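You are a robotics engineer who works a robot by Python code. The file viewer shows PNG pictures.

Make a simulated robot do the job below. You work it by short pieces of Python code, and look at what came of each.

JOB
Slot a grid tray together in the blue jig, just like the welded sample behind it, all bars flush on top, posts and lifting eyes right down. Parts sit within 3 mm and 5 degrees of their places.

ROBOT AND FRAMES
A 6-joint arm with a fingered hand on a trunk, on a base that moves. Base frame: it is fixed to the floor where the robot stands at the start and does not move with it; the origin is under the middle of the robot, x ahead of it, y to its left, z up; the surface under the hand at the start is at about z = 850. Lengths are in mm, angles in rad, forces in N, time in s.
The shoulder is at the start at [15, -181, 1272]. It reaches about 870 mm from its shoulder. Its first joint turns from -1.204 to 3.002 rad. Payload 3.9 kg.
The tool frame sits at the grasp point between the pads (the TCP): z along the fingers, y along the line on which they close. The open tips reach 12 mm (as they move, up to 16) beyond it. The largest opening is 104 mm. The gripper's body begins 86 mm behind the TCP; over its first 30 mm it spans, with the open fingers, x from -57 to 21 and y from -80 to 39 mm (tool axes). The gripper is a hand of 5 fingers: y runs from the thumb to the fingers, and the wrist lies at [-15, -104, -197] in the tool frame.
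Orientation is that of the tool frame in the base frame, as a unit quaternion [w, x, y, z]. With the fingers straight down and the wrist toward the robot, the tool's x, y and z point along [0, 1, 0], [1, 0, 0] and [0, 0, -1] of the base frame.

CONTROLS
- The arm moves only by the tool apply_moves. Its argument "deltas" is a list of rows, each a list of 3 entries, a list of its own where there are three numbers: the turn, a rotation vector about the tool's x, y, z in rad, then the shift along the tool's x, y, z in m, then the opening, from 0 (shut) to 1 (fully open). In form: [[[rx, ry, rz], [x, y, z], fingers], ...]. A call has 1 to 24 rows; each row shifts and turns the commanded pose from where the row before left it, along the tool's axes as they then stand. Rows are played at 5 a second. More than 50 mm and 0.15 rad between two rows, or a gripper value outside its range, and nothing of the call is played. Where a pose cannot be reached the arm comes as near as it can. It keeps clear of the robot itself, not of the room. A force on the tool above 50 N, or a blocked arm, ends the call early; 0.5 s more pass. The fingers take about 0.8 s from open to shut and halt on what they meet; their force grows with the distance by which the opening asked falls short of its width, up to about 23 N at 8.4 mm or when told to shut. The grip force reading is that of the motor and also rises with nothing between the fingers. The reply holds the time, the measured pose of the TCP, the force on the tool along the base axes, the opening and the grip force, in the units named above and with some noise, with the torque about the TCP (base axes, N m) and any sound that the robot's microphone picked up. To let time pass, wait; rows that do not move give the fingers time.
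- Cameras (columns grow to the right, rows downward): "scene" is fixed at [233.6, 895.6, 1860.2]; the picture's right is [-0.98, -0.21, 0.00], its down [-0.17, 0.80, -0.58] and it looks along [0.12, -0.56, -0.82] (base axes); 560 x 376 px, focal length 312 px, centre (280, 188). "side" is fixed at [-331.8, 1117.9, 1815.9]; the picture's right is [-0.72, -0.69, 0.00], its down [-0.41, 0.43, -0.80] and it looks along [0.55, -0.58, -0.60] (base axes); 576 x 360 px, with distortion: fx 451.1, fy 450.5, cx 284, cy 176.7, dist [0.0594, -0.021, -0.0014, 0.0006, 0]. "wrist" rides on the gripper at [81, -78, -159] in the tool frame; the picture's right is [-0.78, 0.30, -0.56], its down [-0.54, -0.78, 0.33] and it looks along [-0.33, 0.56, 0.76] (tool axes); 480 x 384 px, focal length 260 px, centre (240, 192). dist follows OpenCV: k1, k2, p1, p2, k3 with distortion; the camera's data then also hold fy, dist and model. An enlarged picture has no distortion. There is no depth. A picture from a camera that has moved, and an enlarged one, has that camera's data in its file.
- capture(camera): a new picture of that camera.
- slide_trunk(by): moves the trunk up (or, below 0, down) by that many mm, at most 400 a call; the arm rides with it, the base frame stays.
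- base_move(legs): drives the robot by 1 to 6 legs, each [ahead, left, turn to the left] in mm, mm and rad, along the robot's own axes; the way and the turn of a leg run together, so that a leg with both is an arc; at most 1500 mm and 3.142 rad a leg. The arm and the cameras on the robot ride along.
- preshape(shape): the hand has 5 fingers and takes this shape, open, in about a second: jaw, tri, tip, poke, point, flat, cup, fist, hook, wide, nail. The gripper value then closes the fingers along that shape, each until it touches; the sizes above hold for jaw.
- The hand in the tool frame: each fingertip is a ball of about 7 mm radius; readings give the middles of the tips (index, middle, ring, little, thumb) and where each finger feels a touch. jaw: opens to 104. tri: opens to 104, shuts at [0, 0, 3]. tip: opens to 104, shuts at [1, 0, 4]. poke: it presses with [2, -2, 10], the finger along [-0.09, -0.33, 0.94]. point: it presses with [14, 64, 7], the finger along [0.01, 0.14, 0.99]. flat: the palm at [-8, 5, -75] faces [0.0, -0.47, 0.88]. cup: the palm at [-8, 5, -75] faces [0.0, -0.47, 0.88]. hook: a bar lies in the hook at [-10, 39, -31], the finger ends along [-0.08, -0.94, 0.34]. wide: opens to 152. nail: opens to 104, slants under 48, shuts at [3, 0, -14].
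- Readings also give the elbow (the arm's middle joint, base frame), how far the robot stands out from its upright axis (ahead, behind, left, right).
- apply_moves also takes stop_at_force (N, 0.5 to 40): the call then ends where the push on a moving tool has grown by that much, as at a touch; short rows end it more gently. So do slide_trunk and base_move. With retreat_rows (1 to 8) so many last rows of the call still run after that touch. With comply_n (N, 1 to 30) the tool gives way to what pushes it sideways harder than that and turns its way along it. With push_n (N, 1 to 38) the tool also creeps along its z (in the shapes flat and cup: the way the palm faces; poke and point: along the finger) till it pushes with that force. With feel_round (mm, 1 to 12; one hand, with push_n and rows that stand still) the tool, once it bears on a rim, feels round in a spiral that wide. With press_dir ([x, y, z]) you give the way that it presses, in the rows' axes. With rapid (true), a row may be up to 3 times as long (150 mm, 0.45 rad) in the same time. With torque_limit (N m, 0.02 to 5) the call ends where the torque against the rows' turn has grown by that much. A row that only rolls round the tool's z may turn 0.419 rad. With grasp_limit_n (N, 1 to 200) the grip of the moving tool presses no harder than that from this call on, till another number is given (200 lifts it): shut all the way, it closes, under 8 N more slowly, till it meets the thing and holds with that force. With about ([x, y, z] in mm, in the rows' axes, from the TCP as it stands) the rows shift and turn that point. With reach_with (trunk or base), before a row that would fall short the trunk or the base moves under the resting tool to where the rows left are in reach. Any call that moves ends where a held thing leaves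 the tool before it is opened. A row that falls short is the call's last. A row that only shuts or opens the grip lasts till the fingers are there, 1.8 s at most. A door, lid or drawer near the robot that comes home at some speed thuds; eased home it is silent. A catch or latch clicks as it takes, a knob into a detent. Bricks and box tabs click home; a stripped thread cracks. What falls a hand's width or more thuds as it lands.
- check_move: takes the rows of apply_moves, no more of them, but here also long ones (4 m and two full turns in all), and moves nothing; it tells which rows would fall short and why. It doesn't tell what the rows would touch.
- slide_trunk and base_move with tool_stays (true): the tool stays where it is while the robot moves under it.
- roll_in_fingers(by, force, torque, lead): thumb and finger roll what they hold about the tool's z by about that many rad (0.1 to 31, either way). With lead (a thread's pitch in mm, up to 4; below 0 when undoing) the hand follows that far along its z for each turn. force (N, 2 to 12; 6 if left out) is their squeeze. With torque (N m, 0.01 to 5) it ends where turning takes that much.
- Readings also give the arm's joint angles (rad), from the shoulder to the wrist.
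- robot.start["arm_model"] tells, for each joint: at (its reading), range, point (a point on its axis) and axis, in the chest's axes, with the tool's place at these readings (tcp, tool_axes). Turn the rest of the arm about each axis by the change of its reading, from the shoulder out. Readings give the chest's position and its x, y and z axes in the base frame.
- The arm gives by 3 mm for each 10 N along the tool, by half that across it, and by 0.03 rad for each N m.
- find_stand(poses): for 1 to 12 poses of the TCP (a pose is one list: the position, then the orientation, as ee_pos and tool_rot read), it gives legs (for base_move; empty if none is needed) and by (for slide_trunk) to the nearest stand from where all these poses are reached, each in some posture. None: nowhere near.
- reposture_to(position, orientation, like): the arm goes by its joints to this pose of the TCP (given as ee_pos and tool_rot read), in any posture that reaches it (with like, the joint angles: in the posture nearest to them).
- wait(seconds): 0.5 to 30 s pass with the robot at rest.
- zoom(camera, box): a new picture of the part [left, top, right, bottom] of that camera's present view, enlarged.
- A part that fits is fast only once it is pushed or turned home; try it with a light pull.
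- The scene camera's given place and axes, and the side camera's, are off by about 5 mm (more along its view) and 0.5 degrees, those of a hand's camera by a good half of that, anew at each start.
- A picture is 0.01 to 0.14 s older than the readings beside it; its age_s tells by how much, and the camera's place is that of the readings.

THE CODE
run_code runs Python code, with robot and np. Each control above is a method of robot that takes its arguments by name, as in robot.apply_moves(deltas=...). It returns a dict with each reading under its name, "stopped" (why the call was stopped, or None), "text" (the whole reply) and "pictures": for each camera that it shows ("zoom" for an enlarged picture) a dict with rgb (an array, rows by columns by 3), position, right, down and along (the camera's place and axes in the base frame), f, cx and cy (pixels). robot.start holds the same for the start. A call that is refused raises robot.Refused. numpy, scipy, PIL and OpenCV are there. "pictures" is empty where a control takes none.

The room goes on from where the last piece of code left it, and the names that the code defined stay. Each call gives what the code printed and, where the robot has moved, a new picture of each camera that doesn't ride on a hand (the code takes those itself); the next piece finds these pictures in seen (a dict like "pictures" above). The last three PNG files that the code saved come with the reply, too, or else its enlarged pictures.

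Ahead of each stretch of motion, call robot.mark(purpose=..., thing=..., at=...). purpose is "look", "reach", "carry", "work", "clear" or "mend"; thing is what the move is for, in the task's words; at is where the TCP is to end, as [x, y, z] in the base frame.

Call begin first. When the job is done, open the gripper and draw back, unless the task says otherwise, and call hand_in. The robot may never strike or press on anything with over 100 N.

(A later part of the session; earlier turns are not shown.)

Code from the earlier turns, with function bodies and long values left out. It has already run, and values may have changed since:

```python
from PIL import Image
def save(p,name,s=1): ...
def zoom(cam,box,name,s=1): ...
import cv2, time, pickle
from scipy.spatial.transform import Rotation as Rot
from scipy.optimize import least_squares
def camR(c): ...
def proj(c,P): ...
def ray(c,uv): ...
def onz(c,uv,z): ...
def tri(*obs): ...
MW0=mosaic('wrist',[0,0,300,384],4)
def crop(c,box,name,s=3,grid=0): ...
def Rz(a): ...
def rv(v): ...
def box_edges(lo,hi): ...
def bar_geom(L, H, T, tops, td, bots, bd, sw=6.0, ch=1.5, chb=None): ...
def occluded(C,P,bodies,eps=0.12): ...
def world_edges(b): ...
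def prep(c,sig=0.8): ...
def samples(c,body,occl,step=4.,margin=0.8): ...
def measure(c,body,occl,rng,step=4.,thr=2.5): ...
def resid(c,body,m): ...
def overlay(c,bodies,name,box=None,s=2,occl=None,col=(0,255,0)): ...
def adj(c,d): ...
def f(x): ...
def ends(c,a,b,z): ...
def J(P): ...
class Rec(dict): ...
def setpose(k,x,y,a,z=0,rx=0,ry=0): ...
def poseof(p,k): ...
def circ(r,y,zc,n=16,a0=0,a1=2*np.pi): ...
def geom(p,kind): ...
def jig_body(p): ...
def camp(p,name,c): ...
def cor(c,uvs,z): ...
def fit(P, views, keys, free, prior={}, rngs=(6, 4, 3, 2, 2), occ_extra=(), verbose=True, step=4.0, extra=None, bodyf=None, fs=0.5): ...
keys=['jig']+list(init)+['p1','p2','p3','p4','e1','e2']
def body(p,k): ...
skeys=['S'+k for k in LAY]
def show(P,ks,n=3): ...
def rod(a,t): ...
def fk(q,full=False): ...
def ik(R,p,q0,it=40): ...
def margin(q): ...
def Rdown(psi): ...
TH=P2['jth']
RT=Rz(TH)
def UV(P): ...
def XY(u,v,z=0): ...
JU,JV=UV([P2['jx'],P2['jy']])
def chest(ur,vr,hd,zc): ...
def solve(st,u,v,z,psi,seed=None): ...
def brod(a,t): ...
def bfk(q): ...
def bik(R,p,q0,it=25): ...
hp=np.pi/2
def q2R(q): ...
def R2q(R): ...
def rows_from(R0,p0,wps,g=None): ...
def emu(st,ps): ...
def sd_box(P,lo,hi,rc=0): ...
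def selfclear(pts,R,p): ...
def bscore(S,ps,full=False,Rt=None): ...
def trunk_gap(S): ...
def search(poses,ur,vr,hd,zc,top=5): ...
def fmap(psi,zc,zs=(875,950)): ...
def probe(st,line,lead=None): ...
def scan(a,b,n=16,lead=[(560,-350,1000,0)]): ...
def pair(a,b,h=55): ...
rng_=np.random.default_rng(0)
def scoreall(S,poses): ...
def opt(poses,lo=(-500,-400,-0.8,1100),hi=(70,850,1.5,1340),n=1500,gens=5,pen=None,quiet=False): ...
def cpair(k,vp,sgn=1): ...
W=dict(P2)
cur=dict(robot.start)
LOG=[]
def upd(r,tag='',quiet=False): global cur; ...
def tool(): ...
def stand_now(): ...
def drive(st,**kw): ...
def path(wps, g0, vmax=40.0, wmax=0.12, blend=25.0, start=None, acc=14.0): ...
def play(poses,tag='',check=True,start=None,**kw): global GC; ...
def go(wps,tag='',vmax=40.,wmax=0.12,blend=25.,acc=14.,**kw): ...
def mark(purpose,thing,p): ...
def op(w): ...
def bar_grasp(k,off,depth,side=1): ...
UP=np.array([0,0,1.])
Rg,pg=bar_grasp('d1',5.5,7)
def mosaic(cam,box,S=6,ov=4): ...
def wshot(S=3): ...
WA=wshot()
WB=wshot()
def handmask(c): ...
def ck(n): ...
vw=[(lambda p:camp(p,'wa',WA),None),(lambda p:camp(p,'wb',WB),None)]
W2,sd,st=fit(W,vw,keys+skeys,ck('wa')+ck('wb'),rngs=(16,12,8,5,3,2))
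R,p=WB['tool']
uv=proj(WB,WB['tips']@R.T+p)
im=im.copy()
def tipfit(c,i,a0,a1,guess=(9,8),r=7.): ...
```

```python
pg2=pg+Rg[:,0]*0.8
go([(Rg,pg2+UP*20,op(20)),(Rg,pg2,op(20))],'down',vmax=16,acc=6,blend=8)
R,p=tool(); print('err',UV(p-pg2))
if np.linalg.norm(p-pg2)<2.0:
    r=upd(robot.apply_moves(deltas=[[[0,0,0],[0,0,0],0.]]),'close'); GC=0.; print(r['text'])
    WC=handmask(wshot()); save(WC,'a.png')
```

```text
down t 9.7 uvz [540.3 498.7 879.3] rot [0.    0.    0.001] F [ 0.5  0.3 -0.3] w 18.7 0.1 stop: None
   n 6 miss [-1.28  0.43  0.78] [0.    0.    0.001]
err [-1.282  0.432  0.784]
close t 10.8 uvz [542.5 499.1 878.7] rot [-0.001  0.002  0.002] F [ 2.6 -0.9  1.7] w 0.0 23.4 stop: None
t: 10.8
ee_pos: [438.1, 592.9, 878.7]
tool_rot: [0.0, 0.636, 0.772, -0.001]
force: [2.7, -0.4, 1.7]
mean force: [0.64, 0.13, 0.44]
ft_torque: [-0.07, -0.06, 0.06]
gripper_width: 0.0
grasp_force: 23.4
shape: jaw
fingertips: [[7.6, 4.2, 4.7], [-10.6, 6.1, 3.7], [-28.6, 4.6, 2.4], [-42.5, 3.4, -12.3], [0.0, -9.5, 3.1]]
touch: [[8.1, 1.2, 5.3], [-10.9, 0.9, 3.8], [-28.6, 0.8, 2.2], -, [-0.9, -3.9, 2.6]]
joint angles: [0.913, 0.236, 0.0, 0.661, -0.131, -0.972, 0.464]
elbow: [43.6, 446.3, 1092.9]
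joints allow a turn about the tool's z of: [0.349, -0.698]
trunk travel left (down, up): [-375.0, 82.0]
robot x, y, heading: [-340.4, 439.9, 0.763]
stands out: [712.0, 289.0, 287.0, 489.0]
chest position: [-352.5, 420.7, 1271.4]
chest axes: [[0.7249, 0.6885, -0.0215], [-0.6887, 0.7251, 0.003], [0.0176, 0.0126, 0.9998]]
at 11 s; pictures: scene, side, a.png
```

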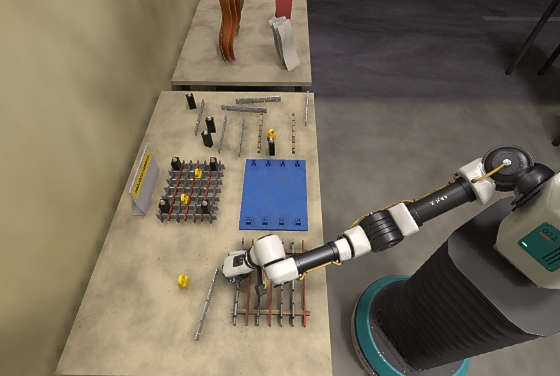

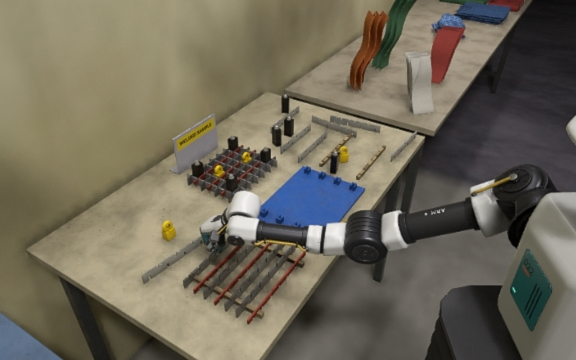

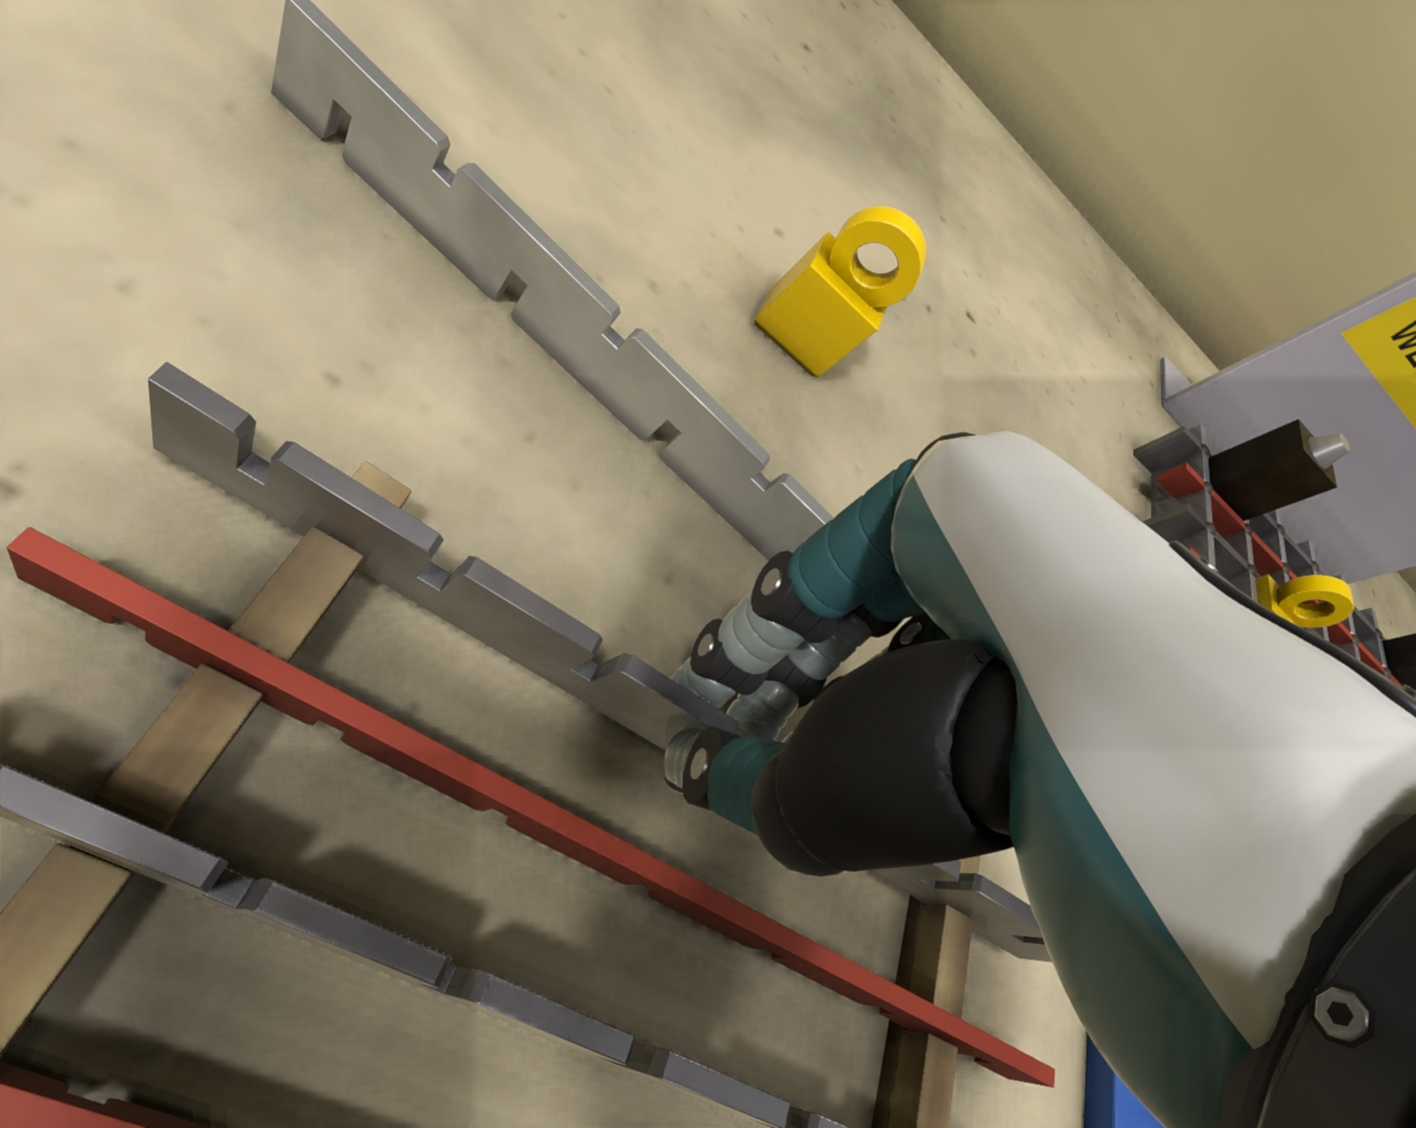

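```python
def armboxes(r):
    R=q2R(r['tool_rot']);p=np.array(r['ee_pos']);w=r['gripper_width']/2
    B=[[[-54,-w-22,-30],[20,w+28,14]],[[-58,-w-45,-90],[26,w+55,-30]],[[-62,-110,-150],[32,60,-80]],[[-100,-180,-280],[110,-30,-125]]]
    out=[(None,np.array(B,float),R,p)]
    Rc=np.array(r['chest axes']).T;pc=np.array(r['chest position']); pts=fk(r['joint angles'],True)[2]@Rc.T+pc
    for a,b,rad in((pts[1],pts[2],65),(pts[2],pts[3]+(pts[3]-pts[2])*2,68)):
        d=b-a;L=np.linalg.norm(d);x=d/L;y=np.cross([0,0,1],x);y/=np.linalg.norm(y)
        out.append((None,np.array([[[-rad,-rad,-rad],[L+rad,rad,rad]]]),np.stack([x,y,np.cross(x,y)],1),a))
    out.append((None,np.array([[[-110,-120,-230],[110,120,400]],[[-195,-165,-1200],[190,165,-225]]],float),Rc,pc))
    return out
def setRt(P,k,R,t):
    a=np.arctan2(R[1,0],R[0,0])
    for _ in range(4):
        w=Rot.from_matrix(Rz(-a)@R).as_rotvec(); a+=w[2]
    P.update({k+'.x':t[0],k+'.y':t[1],k+'.z':t[2]-P['zt'],k+'.a':a,k+'.rx':w[0],k+'.ry':w[1]})
def pk(k): return [k+s for s in('.x','.y','.z','.a','.rx','.ry')]
def fshot(cam,ks,P,pad=8):
    base=robot.start['pictures'][cam]; Pts=np.concatenate([world_edges(body(P,k)).reshape(-1,3) for k in ks]); uv=proj(base,Pts)
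    H,Wd=base['rgb'].shape[:2]
    box=[max(0,uv[:,0].min()-pad),max(0,uv[:,1].min()-pad),min(Wd,uv[:,0].max()+pad),min(H,uv[:,1].max()+pad)]
    c=mosaic(cam,box,6); c['occ']=armboxes(cur); return c
_samples0=samples
def samples(c,body,occl,step=4.,margin=0.8): return _samples0(c,body,list(occl)+c.get('occ',[]),step,margin)
HELD=None; INH=None; DC=np.array([1.5,0,1.5,-0.001,-0.002,-0.004])  # usual camera error, tool axes
def near(P,c,ks,dmax=520):
    return [k for k in ks if k=='jig' or np.linalg.norm(body(P,k)[3]-c['position'])<dmax]
def campose(c,P,excl=(),rngs=(12,8,5,3,2)):
    R=c['tool'][0]; P=dict(P); d=np.r_[R@DC[:3],R@DC[3:]]
    for k,x in zip(ck('w'),d): P[k]=x
    ks=near(P,c,[k for k in keys+skeys if k not in excl])
    pr={k:(x,2. if i<3 else 0.006) for i,(k,x) in enumerate(zip(ck('w'),d))}
    P,sd,st=fit(P,[(lambda p:camp(p,'w',c),ks,list(excl))],ks,ck('w'),pr,rngs=rngs)
    d=np.array([P[k] for k in ck('w')]); n=sum(v[0] for v in st.values()); med=sum(v[0]*v[2] for v in st.values())/n
    print('  cam err (tool)',(d[:3]@R).round(2),(d[3:]@R).round(4),'n',n,'res',round(med,2))
    return P,ks
def desc(P,k):
    R,t=poseof(P,k); a=(P[k+'.a']-TH+hp/2)%np.pi-hp/2
    return '%s u %.2f v %.2f z %.2f a %.4f tilt %.4f pitch %.4f'%(k,*(UV(t)-[JU,JV,0]),a,P[k+'.rx'],P[k+'.ry'])
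def look(k=None,fixed=(),held=True,rngs=(14,9,5,3,2),img=True,c=None,also=()):
    global W,INH,LASTW
    P=dict(W)
    if k and held and INH is not None:
        R,p=tool(); setRt(P,k,R@INH[0],p+R@INH[1])
    c=c or handmask(wshot()); LASTW=c
    P,ks=campose(c,P,[k] if k else [])
    vs=[(lambda p:camp(p,'w',c),[k],ks)]
    fx={}
    if k:
        pr={q:(P[q],3. if i<3 else 0.08) for i,q in enumerate(pk(k))}
        P,sd,st=fit(P,vs,[k],pk(k),pr,rngs=rngs,step=2.5); print('  wrist:',desc(P,k),st,'sd',np.array([sd[q] for q in pk(k)]).round(3))
        if fixed:
            for cam in fixed:
                fx[cam]=fshot(cam,[k],P); vs.append((lambda p,cam=cam:camp(p,cam,fx[cam]),[k],[q for q in keys if q!=k]))
            P,sd,st=fit(P,vs,[k],pk(k),pr,rngs=(4,3,2),step=2.5); print('  all:  ',desc(P,k),st)
        for q in pk(k): W[q]=P[q]
        if held:
            R,p=tool(); Rk,tk=poseof(W,k); INH=(R.T@Rk,R.T@(tk-p)); print('  in hand',INH[1].round(2))
    if img:
        bs=[body(P,q) for q in ks+([k] if k else [])]
        overlay(camp(P,'w',c),bs,'a.png',None,1)
        for cam,nm in zip(fx,('b.png','c.png')):
            h,w=fx[cam]['rgb'].shape[:2]; overlay(camp(P,cam,fx[cam]),[body(P,k)],nm,(0,0,w,h),None,occl=[body(P,q) for q in keys])
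    return P
P=look('d1',c=WC)
JZ=W['jz']
def target(k,u,v,z,a):  # part pose in jig terms; picks the nearer of the two ends
    R0,_=poseof(W,k); best=max((Rz(TH+a+s) for s in(0,np.pi)),key=lambda R:np.trace(R.T@R0))
    return best,XY(JU+u,JV+v,z)
def tool_for(Rk,tk): R=Rk@INH[0].T; return R,tk-R@INH[1]
Rk,tk=target('d1',90,0,JZ,hp); Rt,pt=tool_for(Rk,tk); R,p=tool()
print(UV(pt),Rot.from_matrix(Rt@Rdown(TH).T).as_rotvec()@RT)
```

```text
cam err (tool) [-0.6  -0.88  1.62] [ 0.    -0.001 -0.003] n 785 res 0.39
  wrist: d1 u 105.22 v 350.96 z 855.96 a 1.5700 tilt -0.0669 pitch 0.0001 {(0, 'd1'): (192, 216, 0.12)} sd [0.085 0.062 0.22  0.001 0.002 0.002]
  in hand [-6.97 -0.85 22.75]
[528.796 148.188 883.438] [-0.001  0.068  0.003]
at 11 s; pictures: a.png
```

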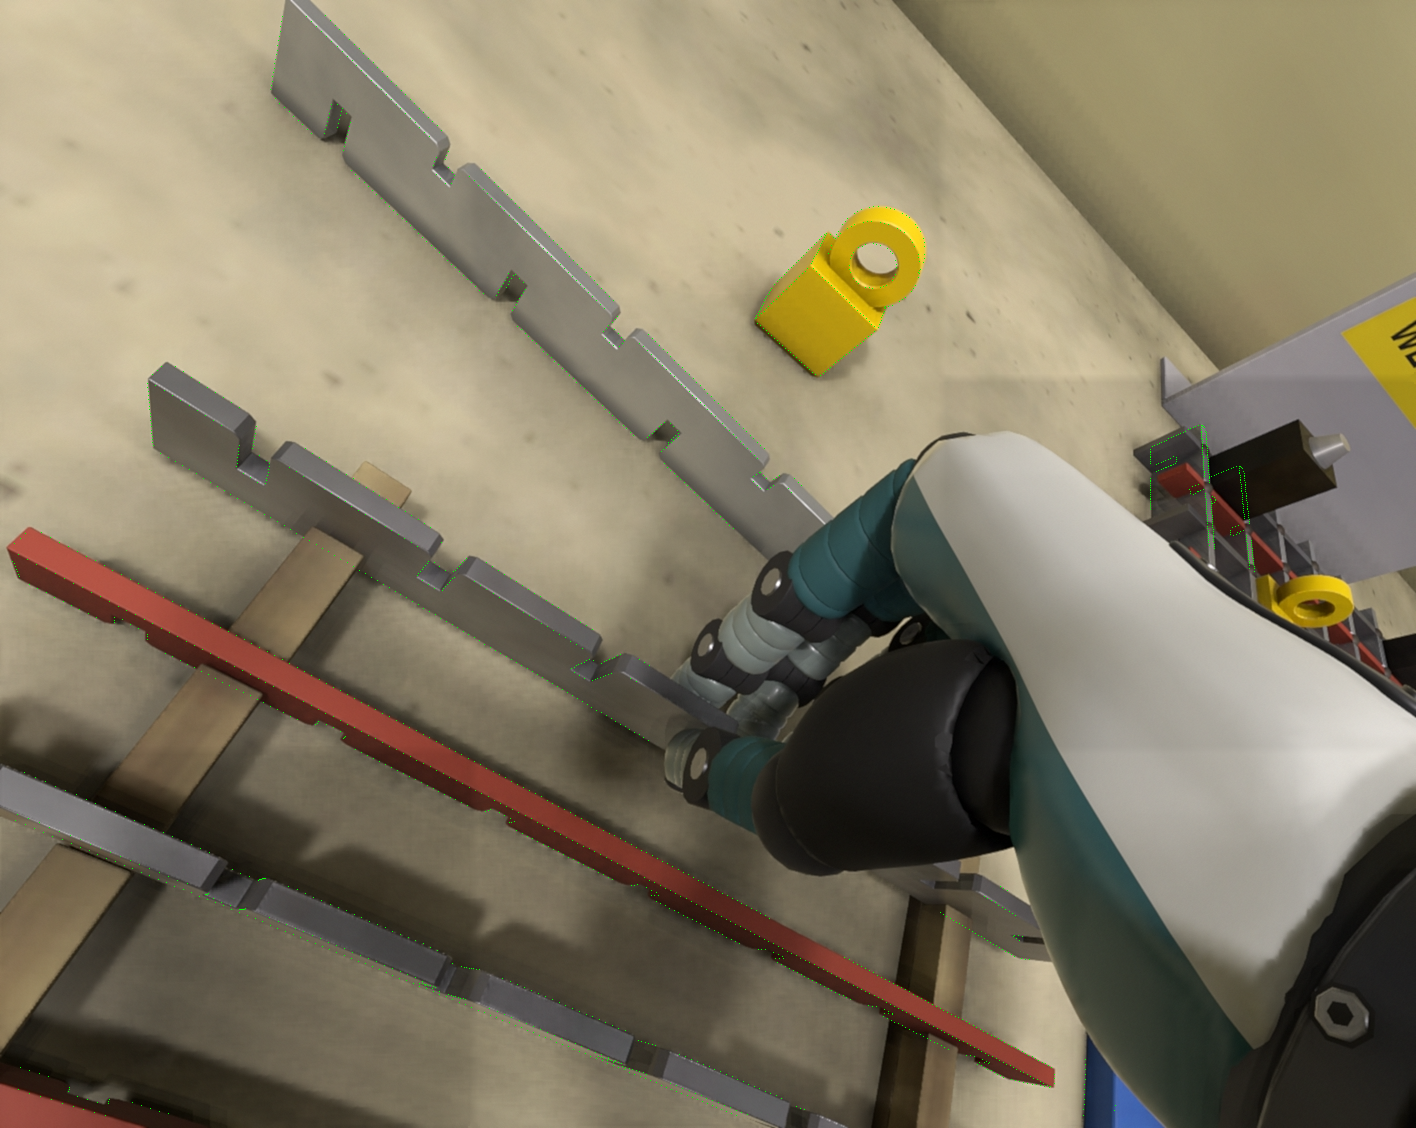

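```python
HE=[(c['tool'][0].T@camR(c).T,c['tool'][0].T@(c['position']-c['tool'][1])) for c in (MW0,WA,WB,WC)]
print([h[1].round(2) for h in HE])
u_,s_,vt_=np.linalg.svd(np.mean([h[0] for h in HE],0)); RHE0=u_@vt_; CHE0=np.mean([h[1] for h in HE],0)
DC=np.array([2.2,-0.1,0.9,-0.0005,-0.0015,-0.004])
def tool_from_cam(c):
    R=camR(c).T@(rv(DC[3:])@RHE0).T; return R,c['position']-R@(CHE0+DC[:3])
def reading(): return q2R(cur['tool_rot']),np.array(cur['ee_pos'],float)
EST=None
def tool(): return EST if EST is not None else reading()
def upd(r,tag='',quiet=False):
    global cur
    cur=r; LOG.append((tag,{k:v for k,v in r.items() if k!='pictures'}))
    if not quiet:
        R=q2R(r['tool_rot']); e=Rot.from_matrix(R@Rdown(TH).T).as_rotvec()@RT
        print(tag,'t',r['t'],'uvz',UV(r['ee_pos']).round(1),'rot',e.round(3),'F',UV(r['force']).round(1),'T',UV(r['ft_torque']).round(2),'w',r['gripper_width'],r['grasp_force'],'stop:',r['stopped'],[l for l in r['text'].split('\n') if 'sound' in l or 'heard' in l])
    return r
_drive0=drive
def drive(st,**kw):
    global EST
    EST=None; return _drive0(st,**kw)
def play(poses,tag='',check=True,**kw):
    global GC,EST
    R0,p0=tool(); rows=rows_from(R0,p0,poses)
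    assert len(rows)<=24,len(rows)
    if check:
        c=robot.check_move(deltas=rows); w=c.get('would fall short')
        if w and str(w).startswith('row'): raise RuntimeError(c['text'])
    r=robot.apply_moves(deltas=rows,**kw); GC=poses[-1][2]
    upd(r,tag); R,p=reading(); print('   n',len(rows),'reading-aim',UV(p-poses[-1][1]).round(2),(Rot.from_matrix(R@poses[-1][0].T).as_rotvec()@RT).round(4))
    EST=(poses[-1][0],poses[-1][1]) if not r['stopped'] else None
    return r
def grip(w,tag='grip',**kw):
    global GC
    r=upd(robot.apply_moves(deltas=[[[0,0,0],[0,0,0],op(w)]],**kw),tag); GC=op(w)
    print('   tips',r['fingertips'],'touch',r.get('touch')); return r
def wshot(S=3):
    c=mosaic('wrist',[0,0,472,376],S); c['tool']=reading(); return handmask(c)
def campose(c,P,excl=(),rngs=(12,8,5,3,2)):
    global EST
    R=c['tool'][0]; P=dict(P); d=np.r_[R@(DC[:3]*0.5),R@DC[3:]]
    for k,x in zip(ck('w'),d): P[k]=x
    ks=near(P,c,[k for k in keys if k not in excl])
    ks+=skeys if np.linalg.norm(body(P,'Sc4')[3]-c['position'])<620 else []
    pr={k:(x,2. if i<3 else 0.006) for i,(k,x) in enumerate(zip(ck('w'),d))}
    P,sd,st=fit(P,[(lambda p:camp(p,'w',c),ks,list(excl))],ks,ck('w'),pr,rngs=rngs)
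    n=sum(v[0] for v in st.values()); med=sum(v[0]*v[2] for v in st.values())/n
    Rt,pt=tool_from_cam(camp(P,'w',c)); Re,pe=tool(); Rr,pr_=c['tool']
    print('  seen-reading',UV(pt-pr_).round(2),(Rot.from_matrix(Rt@Rr.T).as_rotvec()@RT).round(4),'seen-aim',UV(pt-pe).round(2),(Rot.from_matrix(Rt@Re.T).as_rotvec()@RT).round(4),'n',n,'res',round(med,2))
    EST=(Rt,pt)
    return P,ks
def look(k=None,fixed=(),held=True,rngs=(14,9,5,3,2),img=True,c=None):
    global W,INH,LASTW,LASTP
    P=dict(W)
    if k and held and INH is not None:
        R,p=reading(); setRt(P,k,R@INH[0],p+R@INH[1])
    c=c or wshot(); LASTW=c
    P,ks=campose(c,P,[k] if k else [])
    if k and held and INH is not None:
        R,p=tool(); setRt(P,k,R@INH[0],p+R@INH[1])
    vs=[(lambda p:camp(p,'w',c),[k],ks)]
    fx={}
    if k:
        pr={q:(P[q],3. if i<3 else 0.08) for i,q in enumerate(pk(k))}
        P,sd,st=fit(P,vs,[k],pk(k),pr,rngs=rngs,step=2.5); print('  wrist:',desc(P,k),list(st.values()))
        if fixed:
            for cam in fixed:
                fx[cam]=fshot(cam,[k],P); vs.append((lambda p,cam=cam:camp(p,cam,fx[cam]),[k],[q for q in keys if q!=k]))
            P,sd,st=fit(P,vs,[k],pk(k),pr,rngs=(4,3,2),step=2.5); print('  all:  ',desc(P,k),list(st.values()))
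        for q in pk(k): W[q]=P[q]
        if held:
            R,p=tool(); Rk,tk=poseof(W,k); INH=(R.T@Rk,R.T@(tk-p)); print('  in hand',INH[1].round(2),'up',INH[0][:,2].round(4),'along',INH[0][:,0].round(4))
    if img:
        bs=[body(P,q) for q in ks+([k] if k else [])]
        overlay(camp(P,'w',c),bs,'a.png',None,1)
        for cam,nm in zip(fx,('b.png','c.png')):
            h,w=fx[cam]['rgb'].shape[:2]; overlay(camp(P,cam,fx[cam]),[body(P,k)],nm,(0,0,w,h),None,occl=[body(P,q) for q in keys])
    LASTP=P
    return P
WC['tool']=reading(); look('d1',c=WC,img=False)
Rk,tk=target('d1',90,0,JZ,hp); Rt,pt=tool_for(Rk,tk); R,p=tool()
mark('carry','first dark long bar',pt)
go([(R,p+UP*55,0),(Rt,pt+UP*60,0),(Rt,pt+UP*33,0)],'carry',vmax=40,acc=10,blend=28)
print(cur['fingertips'],cur.get('touch'))
look('d1',('scene','side'));
```

```text
[array([  82.81,  -78.14, -158.17]), array([  81.99,  -76.34, -159.88]), array([  80.4 ,  -79.05, -159.1 ]), array([  82.22,  -78.62, -159.68])]
  seen-reading [-1.01 -2.42 -0.04] [-0.    -0.002 -0.   ] seen-aim [-1.01 -2.42 -0.04] [-0.    -0.002 -0.   ] n 1120 res 0.39
  wrist: d1 u 105.20 v 350.98 z 855.97 a 1.5697 tilt -0.0665 pitch 0.0005 [(192, 217, 0.15)]
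  in hand [-4.52  0.1  22.69] up [-0.001 -0.066 -0.998] along [ 1.     0.003 -0.001]
carry t 15.0 uvz [527.6 145.  917. ] rot [-0.002  0.068  0.006] F [-0.3 -0.5 -2.8] T [ 0.01 -0.    0.  ] w 0.0 23.4 stop: None []
   n 15 reading-aim [-0.16 -0.68  0.55] [-0.001  0.003  0.004]
[[7.0, 7.2, 4.7], [-9.6, 6.0, 3.4], [-26.7, 3.2, -0.5], [-41.8, 2.3, -12.3], [2.6, -8.5, 3.8]] [[8.6, 3.6, 5.4], [-9.7, 0.5, 2.9], [-26.9, -2.0, -0.2], None, [0.8, -3.2, 3.1]]
  seen-reading [-1.07 -1.17 -1.53] [-0.     0.001 -0.003] seen-aim [-1.23 -1.86 -0.99] [-0.001  0.004  0.001] n 1851 res 0.42
  wrist: d1 u 89.21 v -0.96 z 892.61 a 1.5589 tilt -0.0300 pitch 0.0086 [(41, 224, 0.31)]
  all:   d1 u 89.23 v -0.99 z 892.58 a 1.5586 tilt -0.0258 pitch 0.0096 [(42, 227, 0.38), (44, 192, 0.53), (46, 189, 0.43)]
  in hand [-3.63  0.65 22.9 ] up [ 0.008 -0.095 -0.995] along [1.    0.017 0.006]
at 15 s; pictures: scene, side, a.png, b.png, c.png
```

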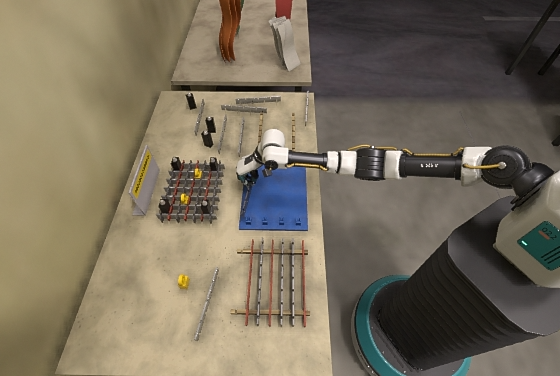

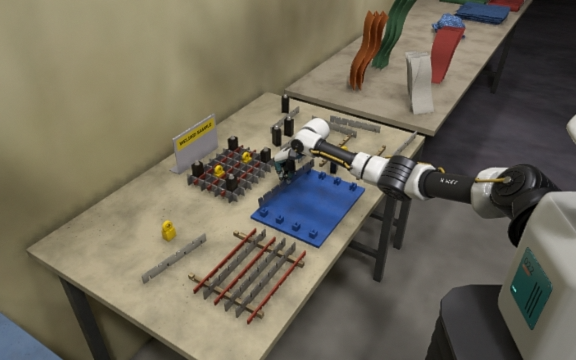

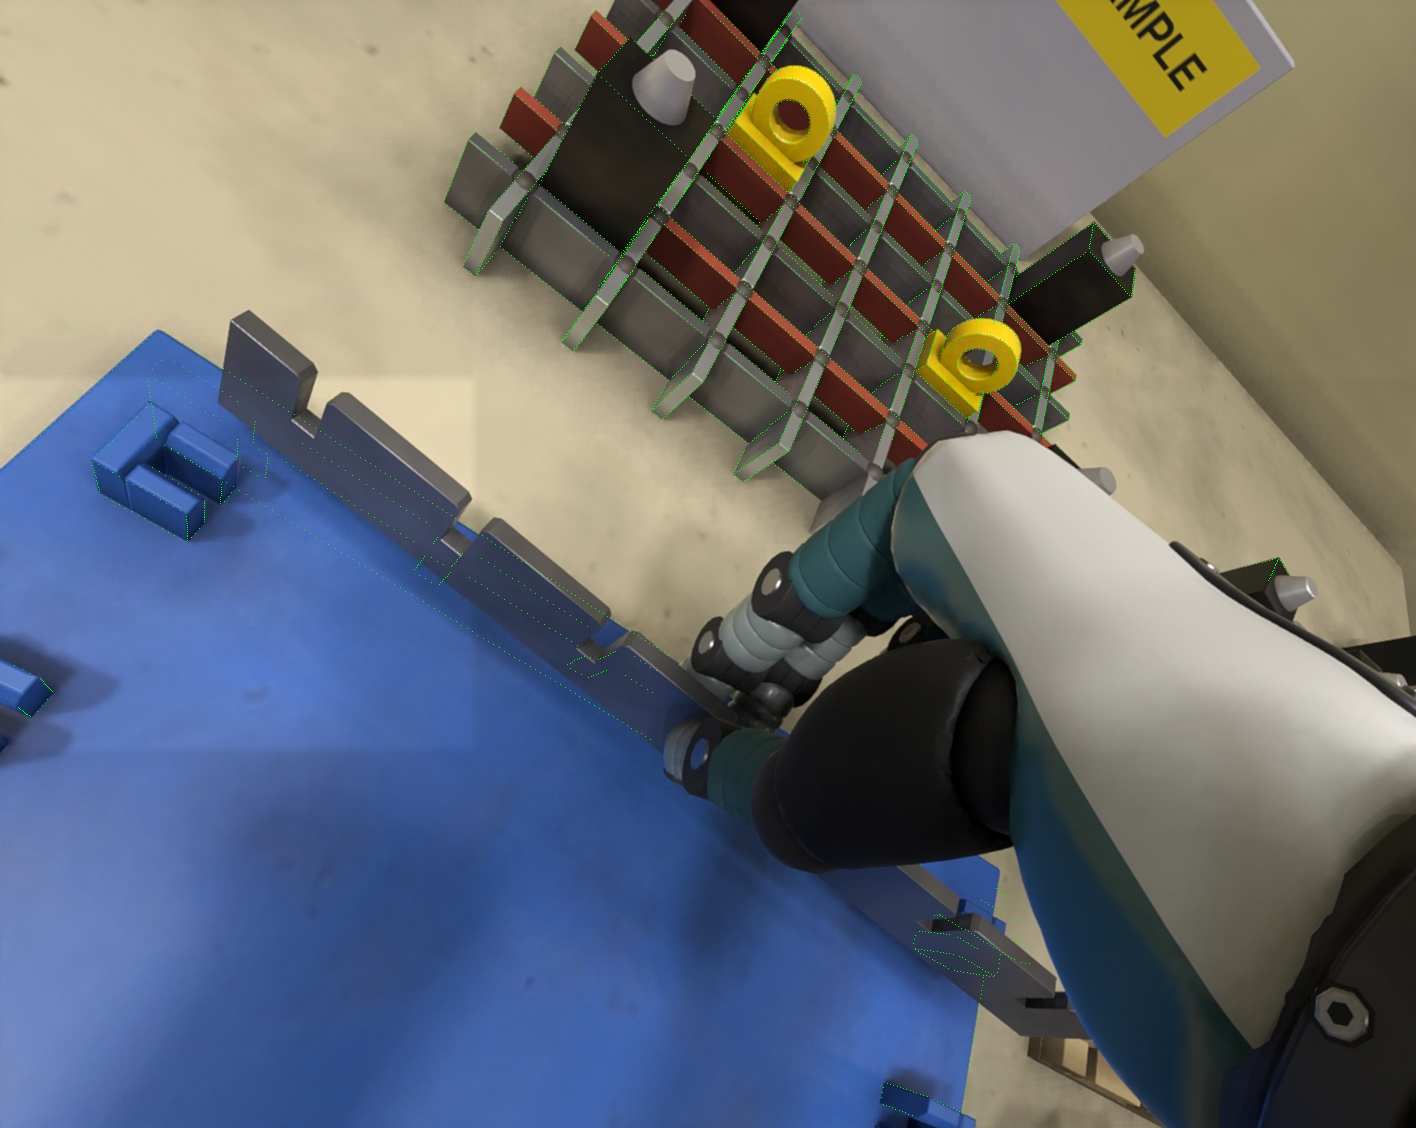

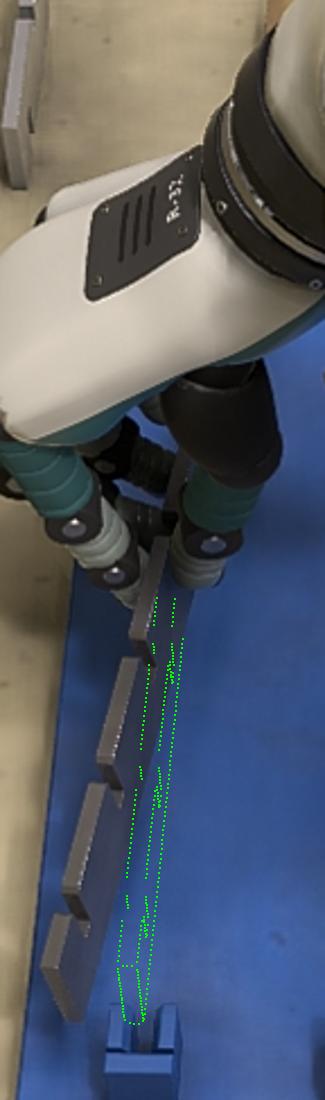

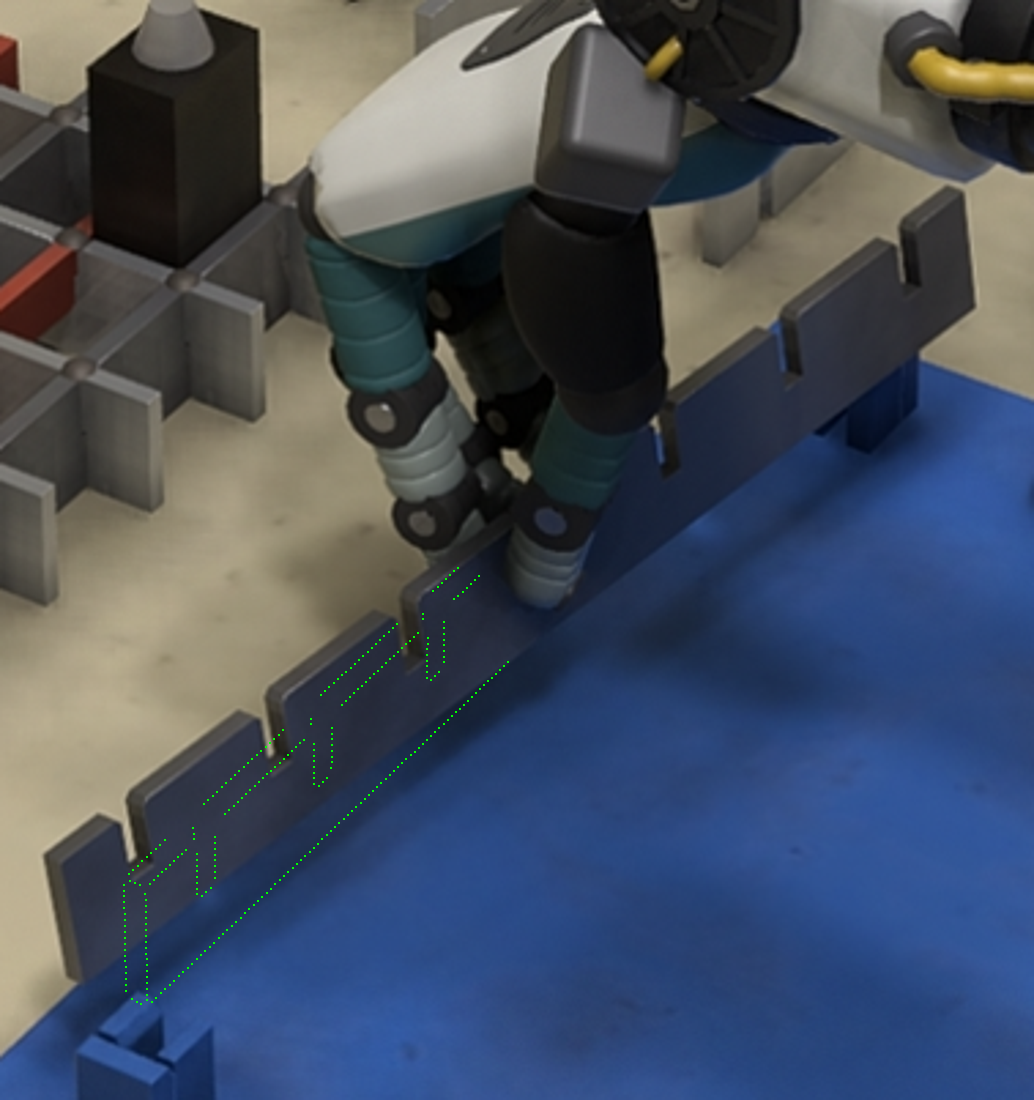

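```python
CHE0=np.array([82.9,-78.6,-158.2])-DC[:3]
from scipy.optimize import minimize
def gradmaps(c,sig):
    key='gr%g'%sig
    if key not in c:
        g=cv2.GaussianBlur(c['g'],(0,0),1.0)
        gx=cv2.Sobel(g,cv2.CV_32F,1,0)/8; gy=cv2.Sobel(g,cv2.CV_32F,0,1)/8
        A=np.stack([(gx*gx).sum(2),(gx*gy).sum(2),(gy*gy).sum(2)],2)/3
        m=np.sqrt(A[...,0]+A[...,2])+1e-6; A*=(np.minimum(np.maximum(m-1,0),5)/m**2)[...,None]
        if 'mask' in c: A*=c['mask'][...,None]
        c[key]=cv2.GaussianBlur(A,(0,0),sig)*np.sqrt(sig)
    return c[key]
def coarse(P,k,c,pivot,sig=(0.08,0.08,0.08,2.5),n=1500):
    # c: corrected camera; search turns about the pivot and small shifts
    b=body(P,k); cc={q:v for q,v in c.items() if q!='mask'}
    ei,ss,X,We=samples(cc,b,[b],step=5.); D=We[ei,1]-We[ei,0]; D/=np.linalg.norm(D,axis=1)[:,None]
    Rc=camR(c); h,w=c['rgb'].shape[:2]
    def score(Z,A):
        R=Rot.from_rotvec(Z[:,:3]).as_matrix(); Y=np.einsum('nij,mj->nmi',R,X-pivot)+pivot+Z[:,None,3:]; E=np.einsum('nij,mj->nmi',R,D)
        def pr(Y): q=(Y-c['position'])@Rc.T; return c['f']*q[...,:2]/q[...,2:]+[c['cx'],c['cy']]
        uv=pr(Y); t=pr(Y+E)-uv; t/=np.linalg.norm(t,axis=2,keepdims=True)+1e-9
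        a=cv2.remap(A,(uv[...,0]-.5).astype(np.float32),(uv[...,1]-.5).astype(np.float32),cv2.INTER_LINEAR)
        nn=a[...,0]*t[...,1]**2-2*a[...,1]*t[...,0]*t[...,1]+a[...,2]*t[...,0]**2
        return (1.5*nn-0.5*(a[...,0]+a[...,2])).mean(1)
    sg=np.array([sig[0],sig[1],sig[2],sig[3],sig[3],sig[3]]); Z=rng_.normal(size=(n*2,6))*sg*[1,1,1,.5,.5,.5]; Z[0]=0
    for g,sm in enumerate((8,8,5,5,3,3,2,2)):
        A=gradmaps(LASTW,sm); s=score(Z,A)-0.01*((Z/sg)**2).sum(1); o=np.argsort(-s)[:max(8,60-10*g)]; E=Z[o]
        Z=np.r_[E,E[rng_.integers(0,len(E),n)]+rng_.normal(size=(n,6))*sg*np.array([.3,.3,.3,.5,.5,.5])*0.7**g*rng_.random((n,1))]
    z=E[0]; R,t=poseof(P,k); Q=rv(z[:3]); P=dict(P); setRt(P,k,Q@R,Q@(t-pivot)+pivot+z[3:]); return P
def look(k=None,fixed=(),held=True,rngs=(6,4,3,2,2),img=True,c=None,search=True):
    global W,INH,LASTW,LASTP,FX
    P=dict(W)
    if k and held and INH is not None:
        R,p=tool(); setRt(P,k,R@INH[0],p+R@INH[1])
    c=c or wshot(); LASTW=c
    P,ks=campose(c,P,[k] if k else [])
    if k and held and INH is not None:
        R,p=tool(); setRt(P,k,R@INH[0],p+R@INH[1])
    vs=[(lambda p:camp(p,'w',c),[k],ks)]
    fx={}
    if k:
        if search and held:
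            R,p=tool(); P=coarse(P,k,camp(P,'w',c),p+R@[0,-1,3.5])
        pr={q:(P[q],3. if i<3 else 0.08) for i,q in enumerate(pk(k))}
        P,sd,st=fit(P,vs,[k],pk(k),pr,rngs=rngs,step=2.5); print('  wrist:',desc(P,k),list(st.values()))
        if fixed:
            for cam in fixed:
                fx[cam]=fshot(cam,[k],P); vs.append((lambda p,cam=cam:camp(p,cam,fx[cam]),[k],[q for q in keys if q!=k]))
            P,sd,st=fit(P,vs,[k],pk(k),pr,rngs=(4,3,2),step=2.5); print('  all:  ',desc(P,k),list(st.values()))
        for q in pk(k): W[q]=P[q]
        if held:
            R,p=tool(); Rk,tk=poseof(W,k); INH=(R.T@Rk,R.T@(tk-p)); print('  in hand',INH[1].round(2),'up',INH[0][:,2].round(4),'along',INH[0][:,0].round(4))
    if img:
        bs=[body(P,q) for q in ks+([k] if k else [])]
        overlay(camp(P,'w',c),bs,'a.png',None,1)
        ims=[]
        for cam in fx:
            h,w=fx[cam]['rgb'].shape[:2]; ims.append(overlay(camp(P,cam,fx[cam]),[body(P,k)],None,(0,0,w,h),min(700/h,900/w,4),occl=[body(P,q) for q in keys]))
        if ims:
            H=max(i.shape[0] for i in ims); Image.fromarray(np.concatenate([np.pad(i,((0,H-i.shape[0]),(0,4),(0,0))) for i in ims],1)).save('b.png')
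    LASTP=P; FX=fx
    return P
t0=time.time()
look('d1',('scene','side'),c=LASTW); print(time.time()-t0)
```

```text
seen-reading [-0.6  -0.01 -1.44] [-0.     0.001 -0.003] seen-aim [0.48 1.16 0.09] [-0.  0. -0.] n 1851 res 0.42
  wrist: d1 u 86.68 v -1.63 z 892.88 a 1.4196 tilt 0.1091 pitch 0.0457 [(265, 268, 0.11)]
  all:   d1 u 86.68 v -1.66 z 892.92 a 1.4198 tilt 0.1091 pitch 0.0450 [(263, 265, 0.12), (188, 190, 0.16), (197, 198, 0.2)]
  in hand [-5.45 -2.39 22.87] up [ 0.026  0.045 -0.999] along [0.988 0.154 0.032]
11.353060960769653
at 15 s; pictures: a.png, b.png
```

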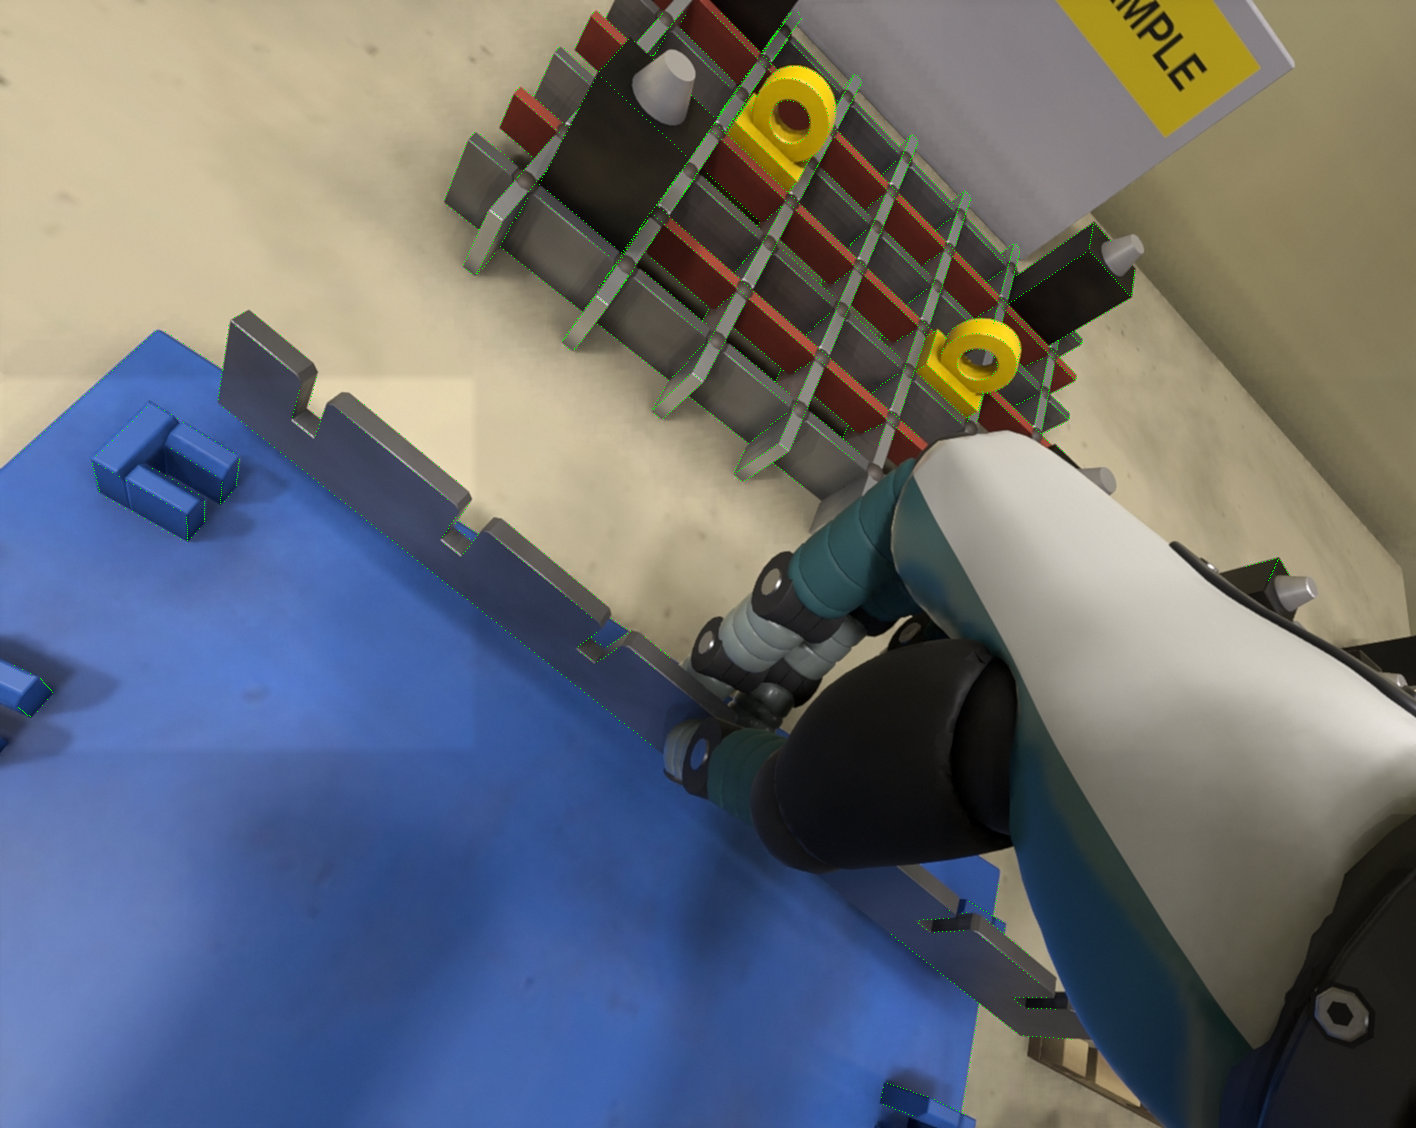

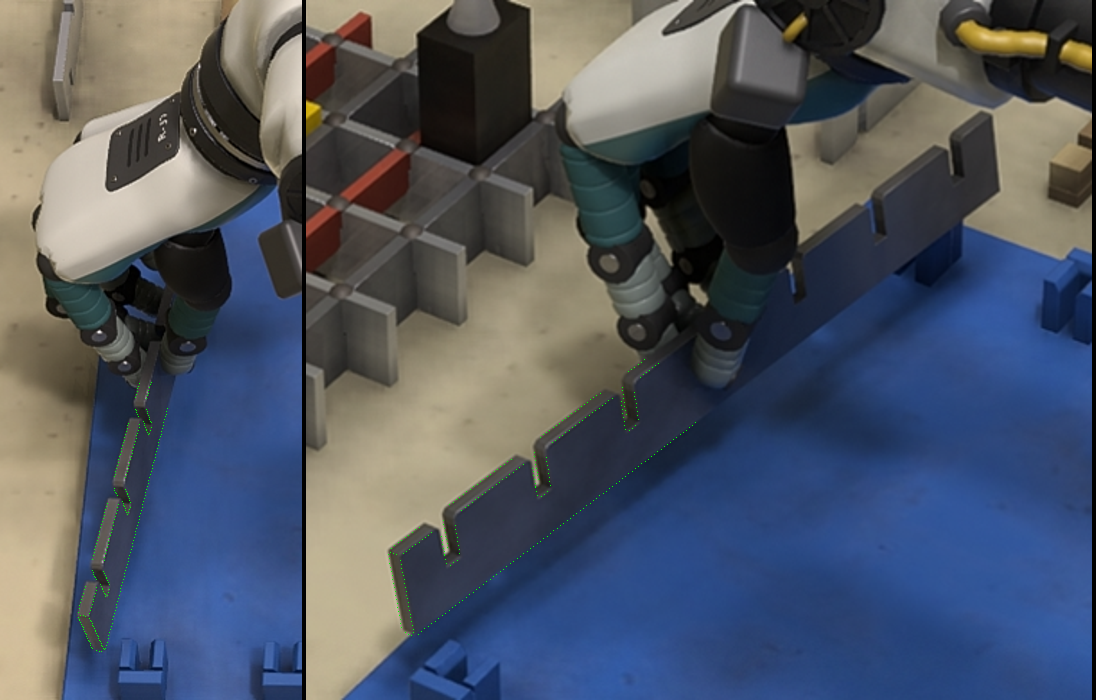

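```python
Rk,tk=target('d1',90,0,JZ,hp); Rt,pt=tool_for(Rk,tk); R,p=tool()
print(UV(pt),Rot.from_matrix(Rt@Rdown(TH).T).as_rotvec()@RT)
go([(Rt,pt+UP*29,0),(Rt,pt+UP*23.5,0)],'align',vmax=12,wmax=0.06,acc=6,blend=3)
look('d1');
```

```text
[526.999 146.202 883.901] [ 0.029 -0.043  0.155]
align t 16.6 uvz [527.4 147.5 907.1] rot [ 0.027 -0.048  0.155] F [-0.  -0.1 -2.6] T [ 0.03  0.06 -0.01] w 0.0 23.0 stop: None []
   n 6 reading-aim [ 0.41  1.34 -0.3 ] [-0.002 -0.005 -0.001]
  seen-reading [-1.02 -0.42 -0.46] [ 0.    -0.001 -0.002] seen-aim [-0.61  0.92 -0.76] [-0.002 -0.006 -0.003] n 1593 res 0.46
  wrist: d1 u 89.49 v 0.24 z 883.51 a 1.5616 tilt 0.0007 pitch 0.0008 [(266, 269, 0.13)]
  in hand [-6.08 -2.52 22.9 ] up [ 0.024  0.052 -0.998] along [0.987 0.16  0.032]
at 17 s; pictures: scene, side, a.png
```

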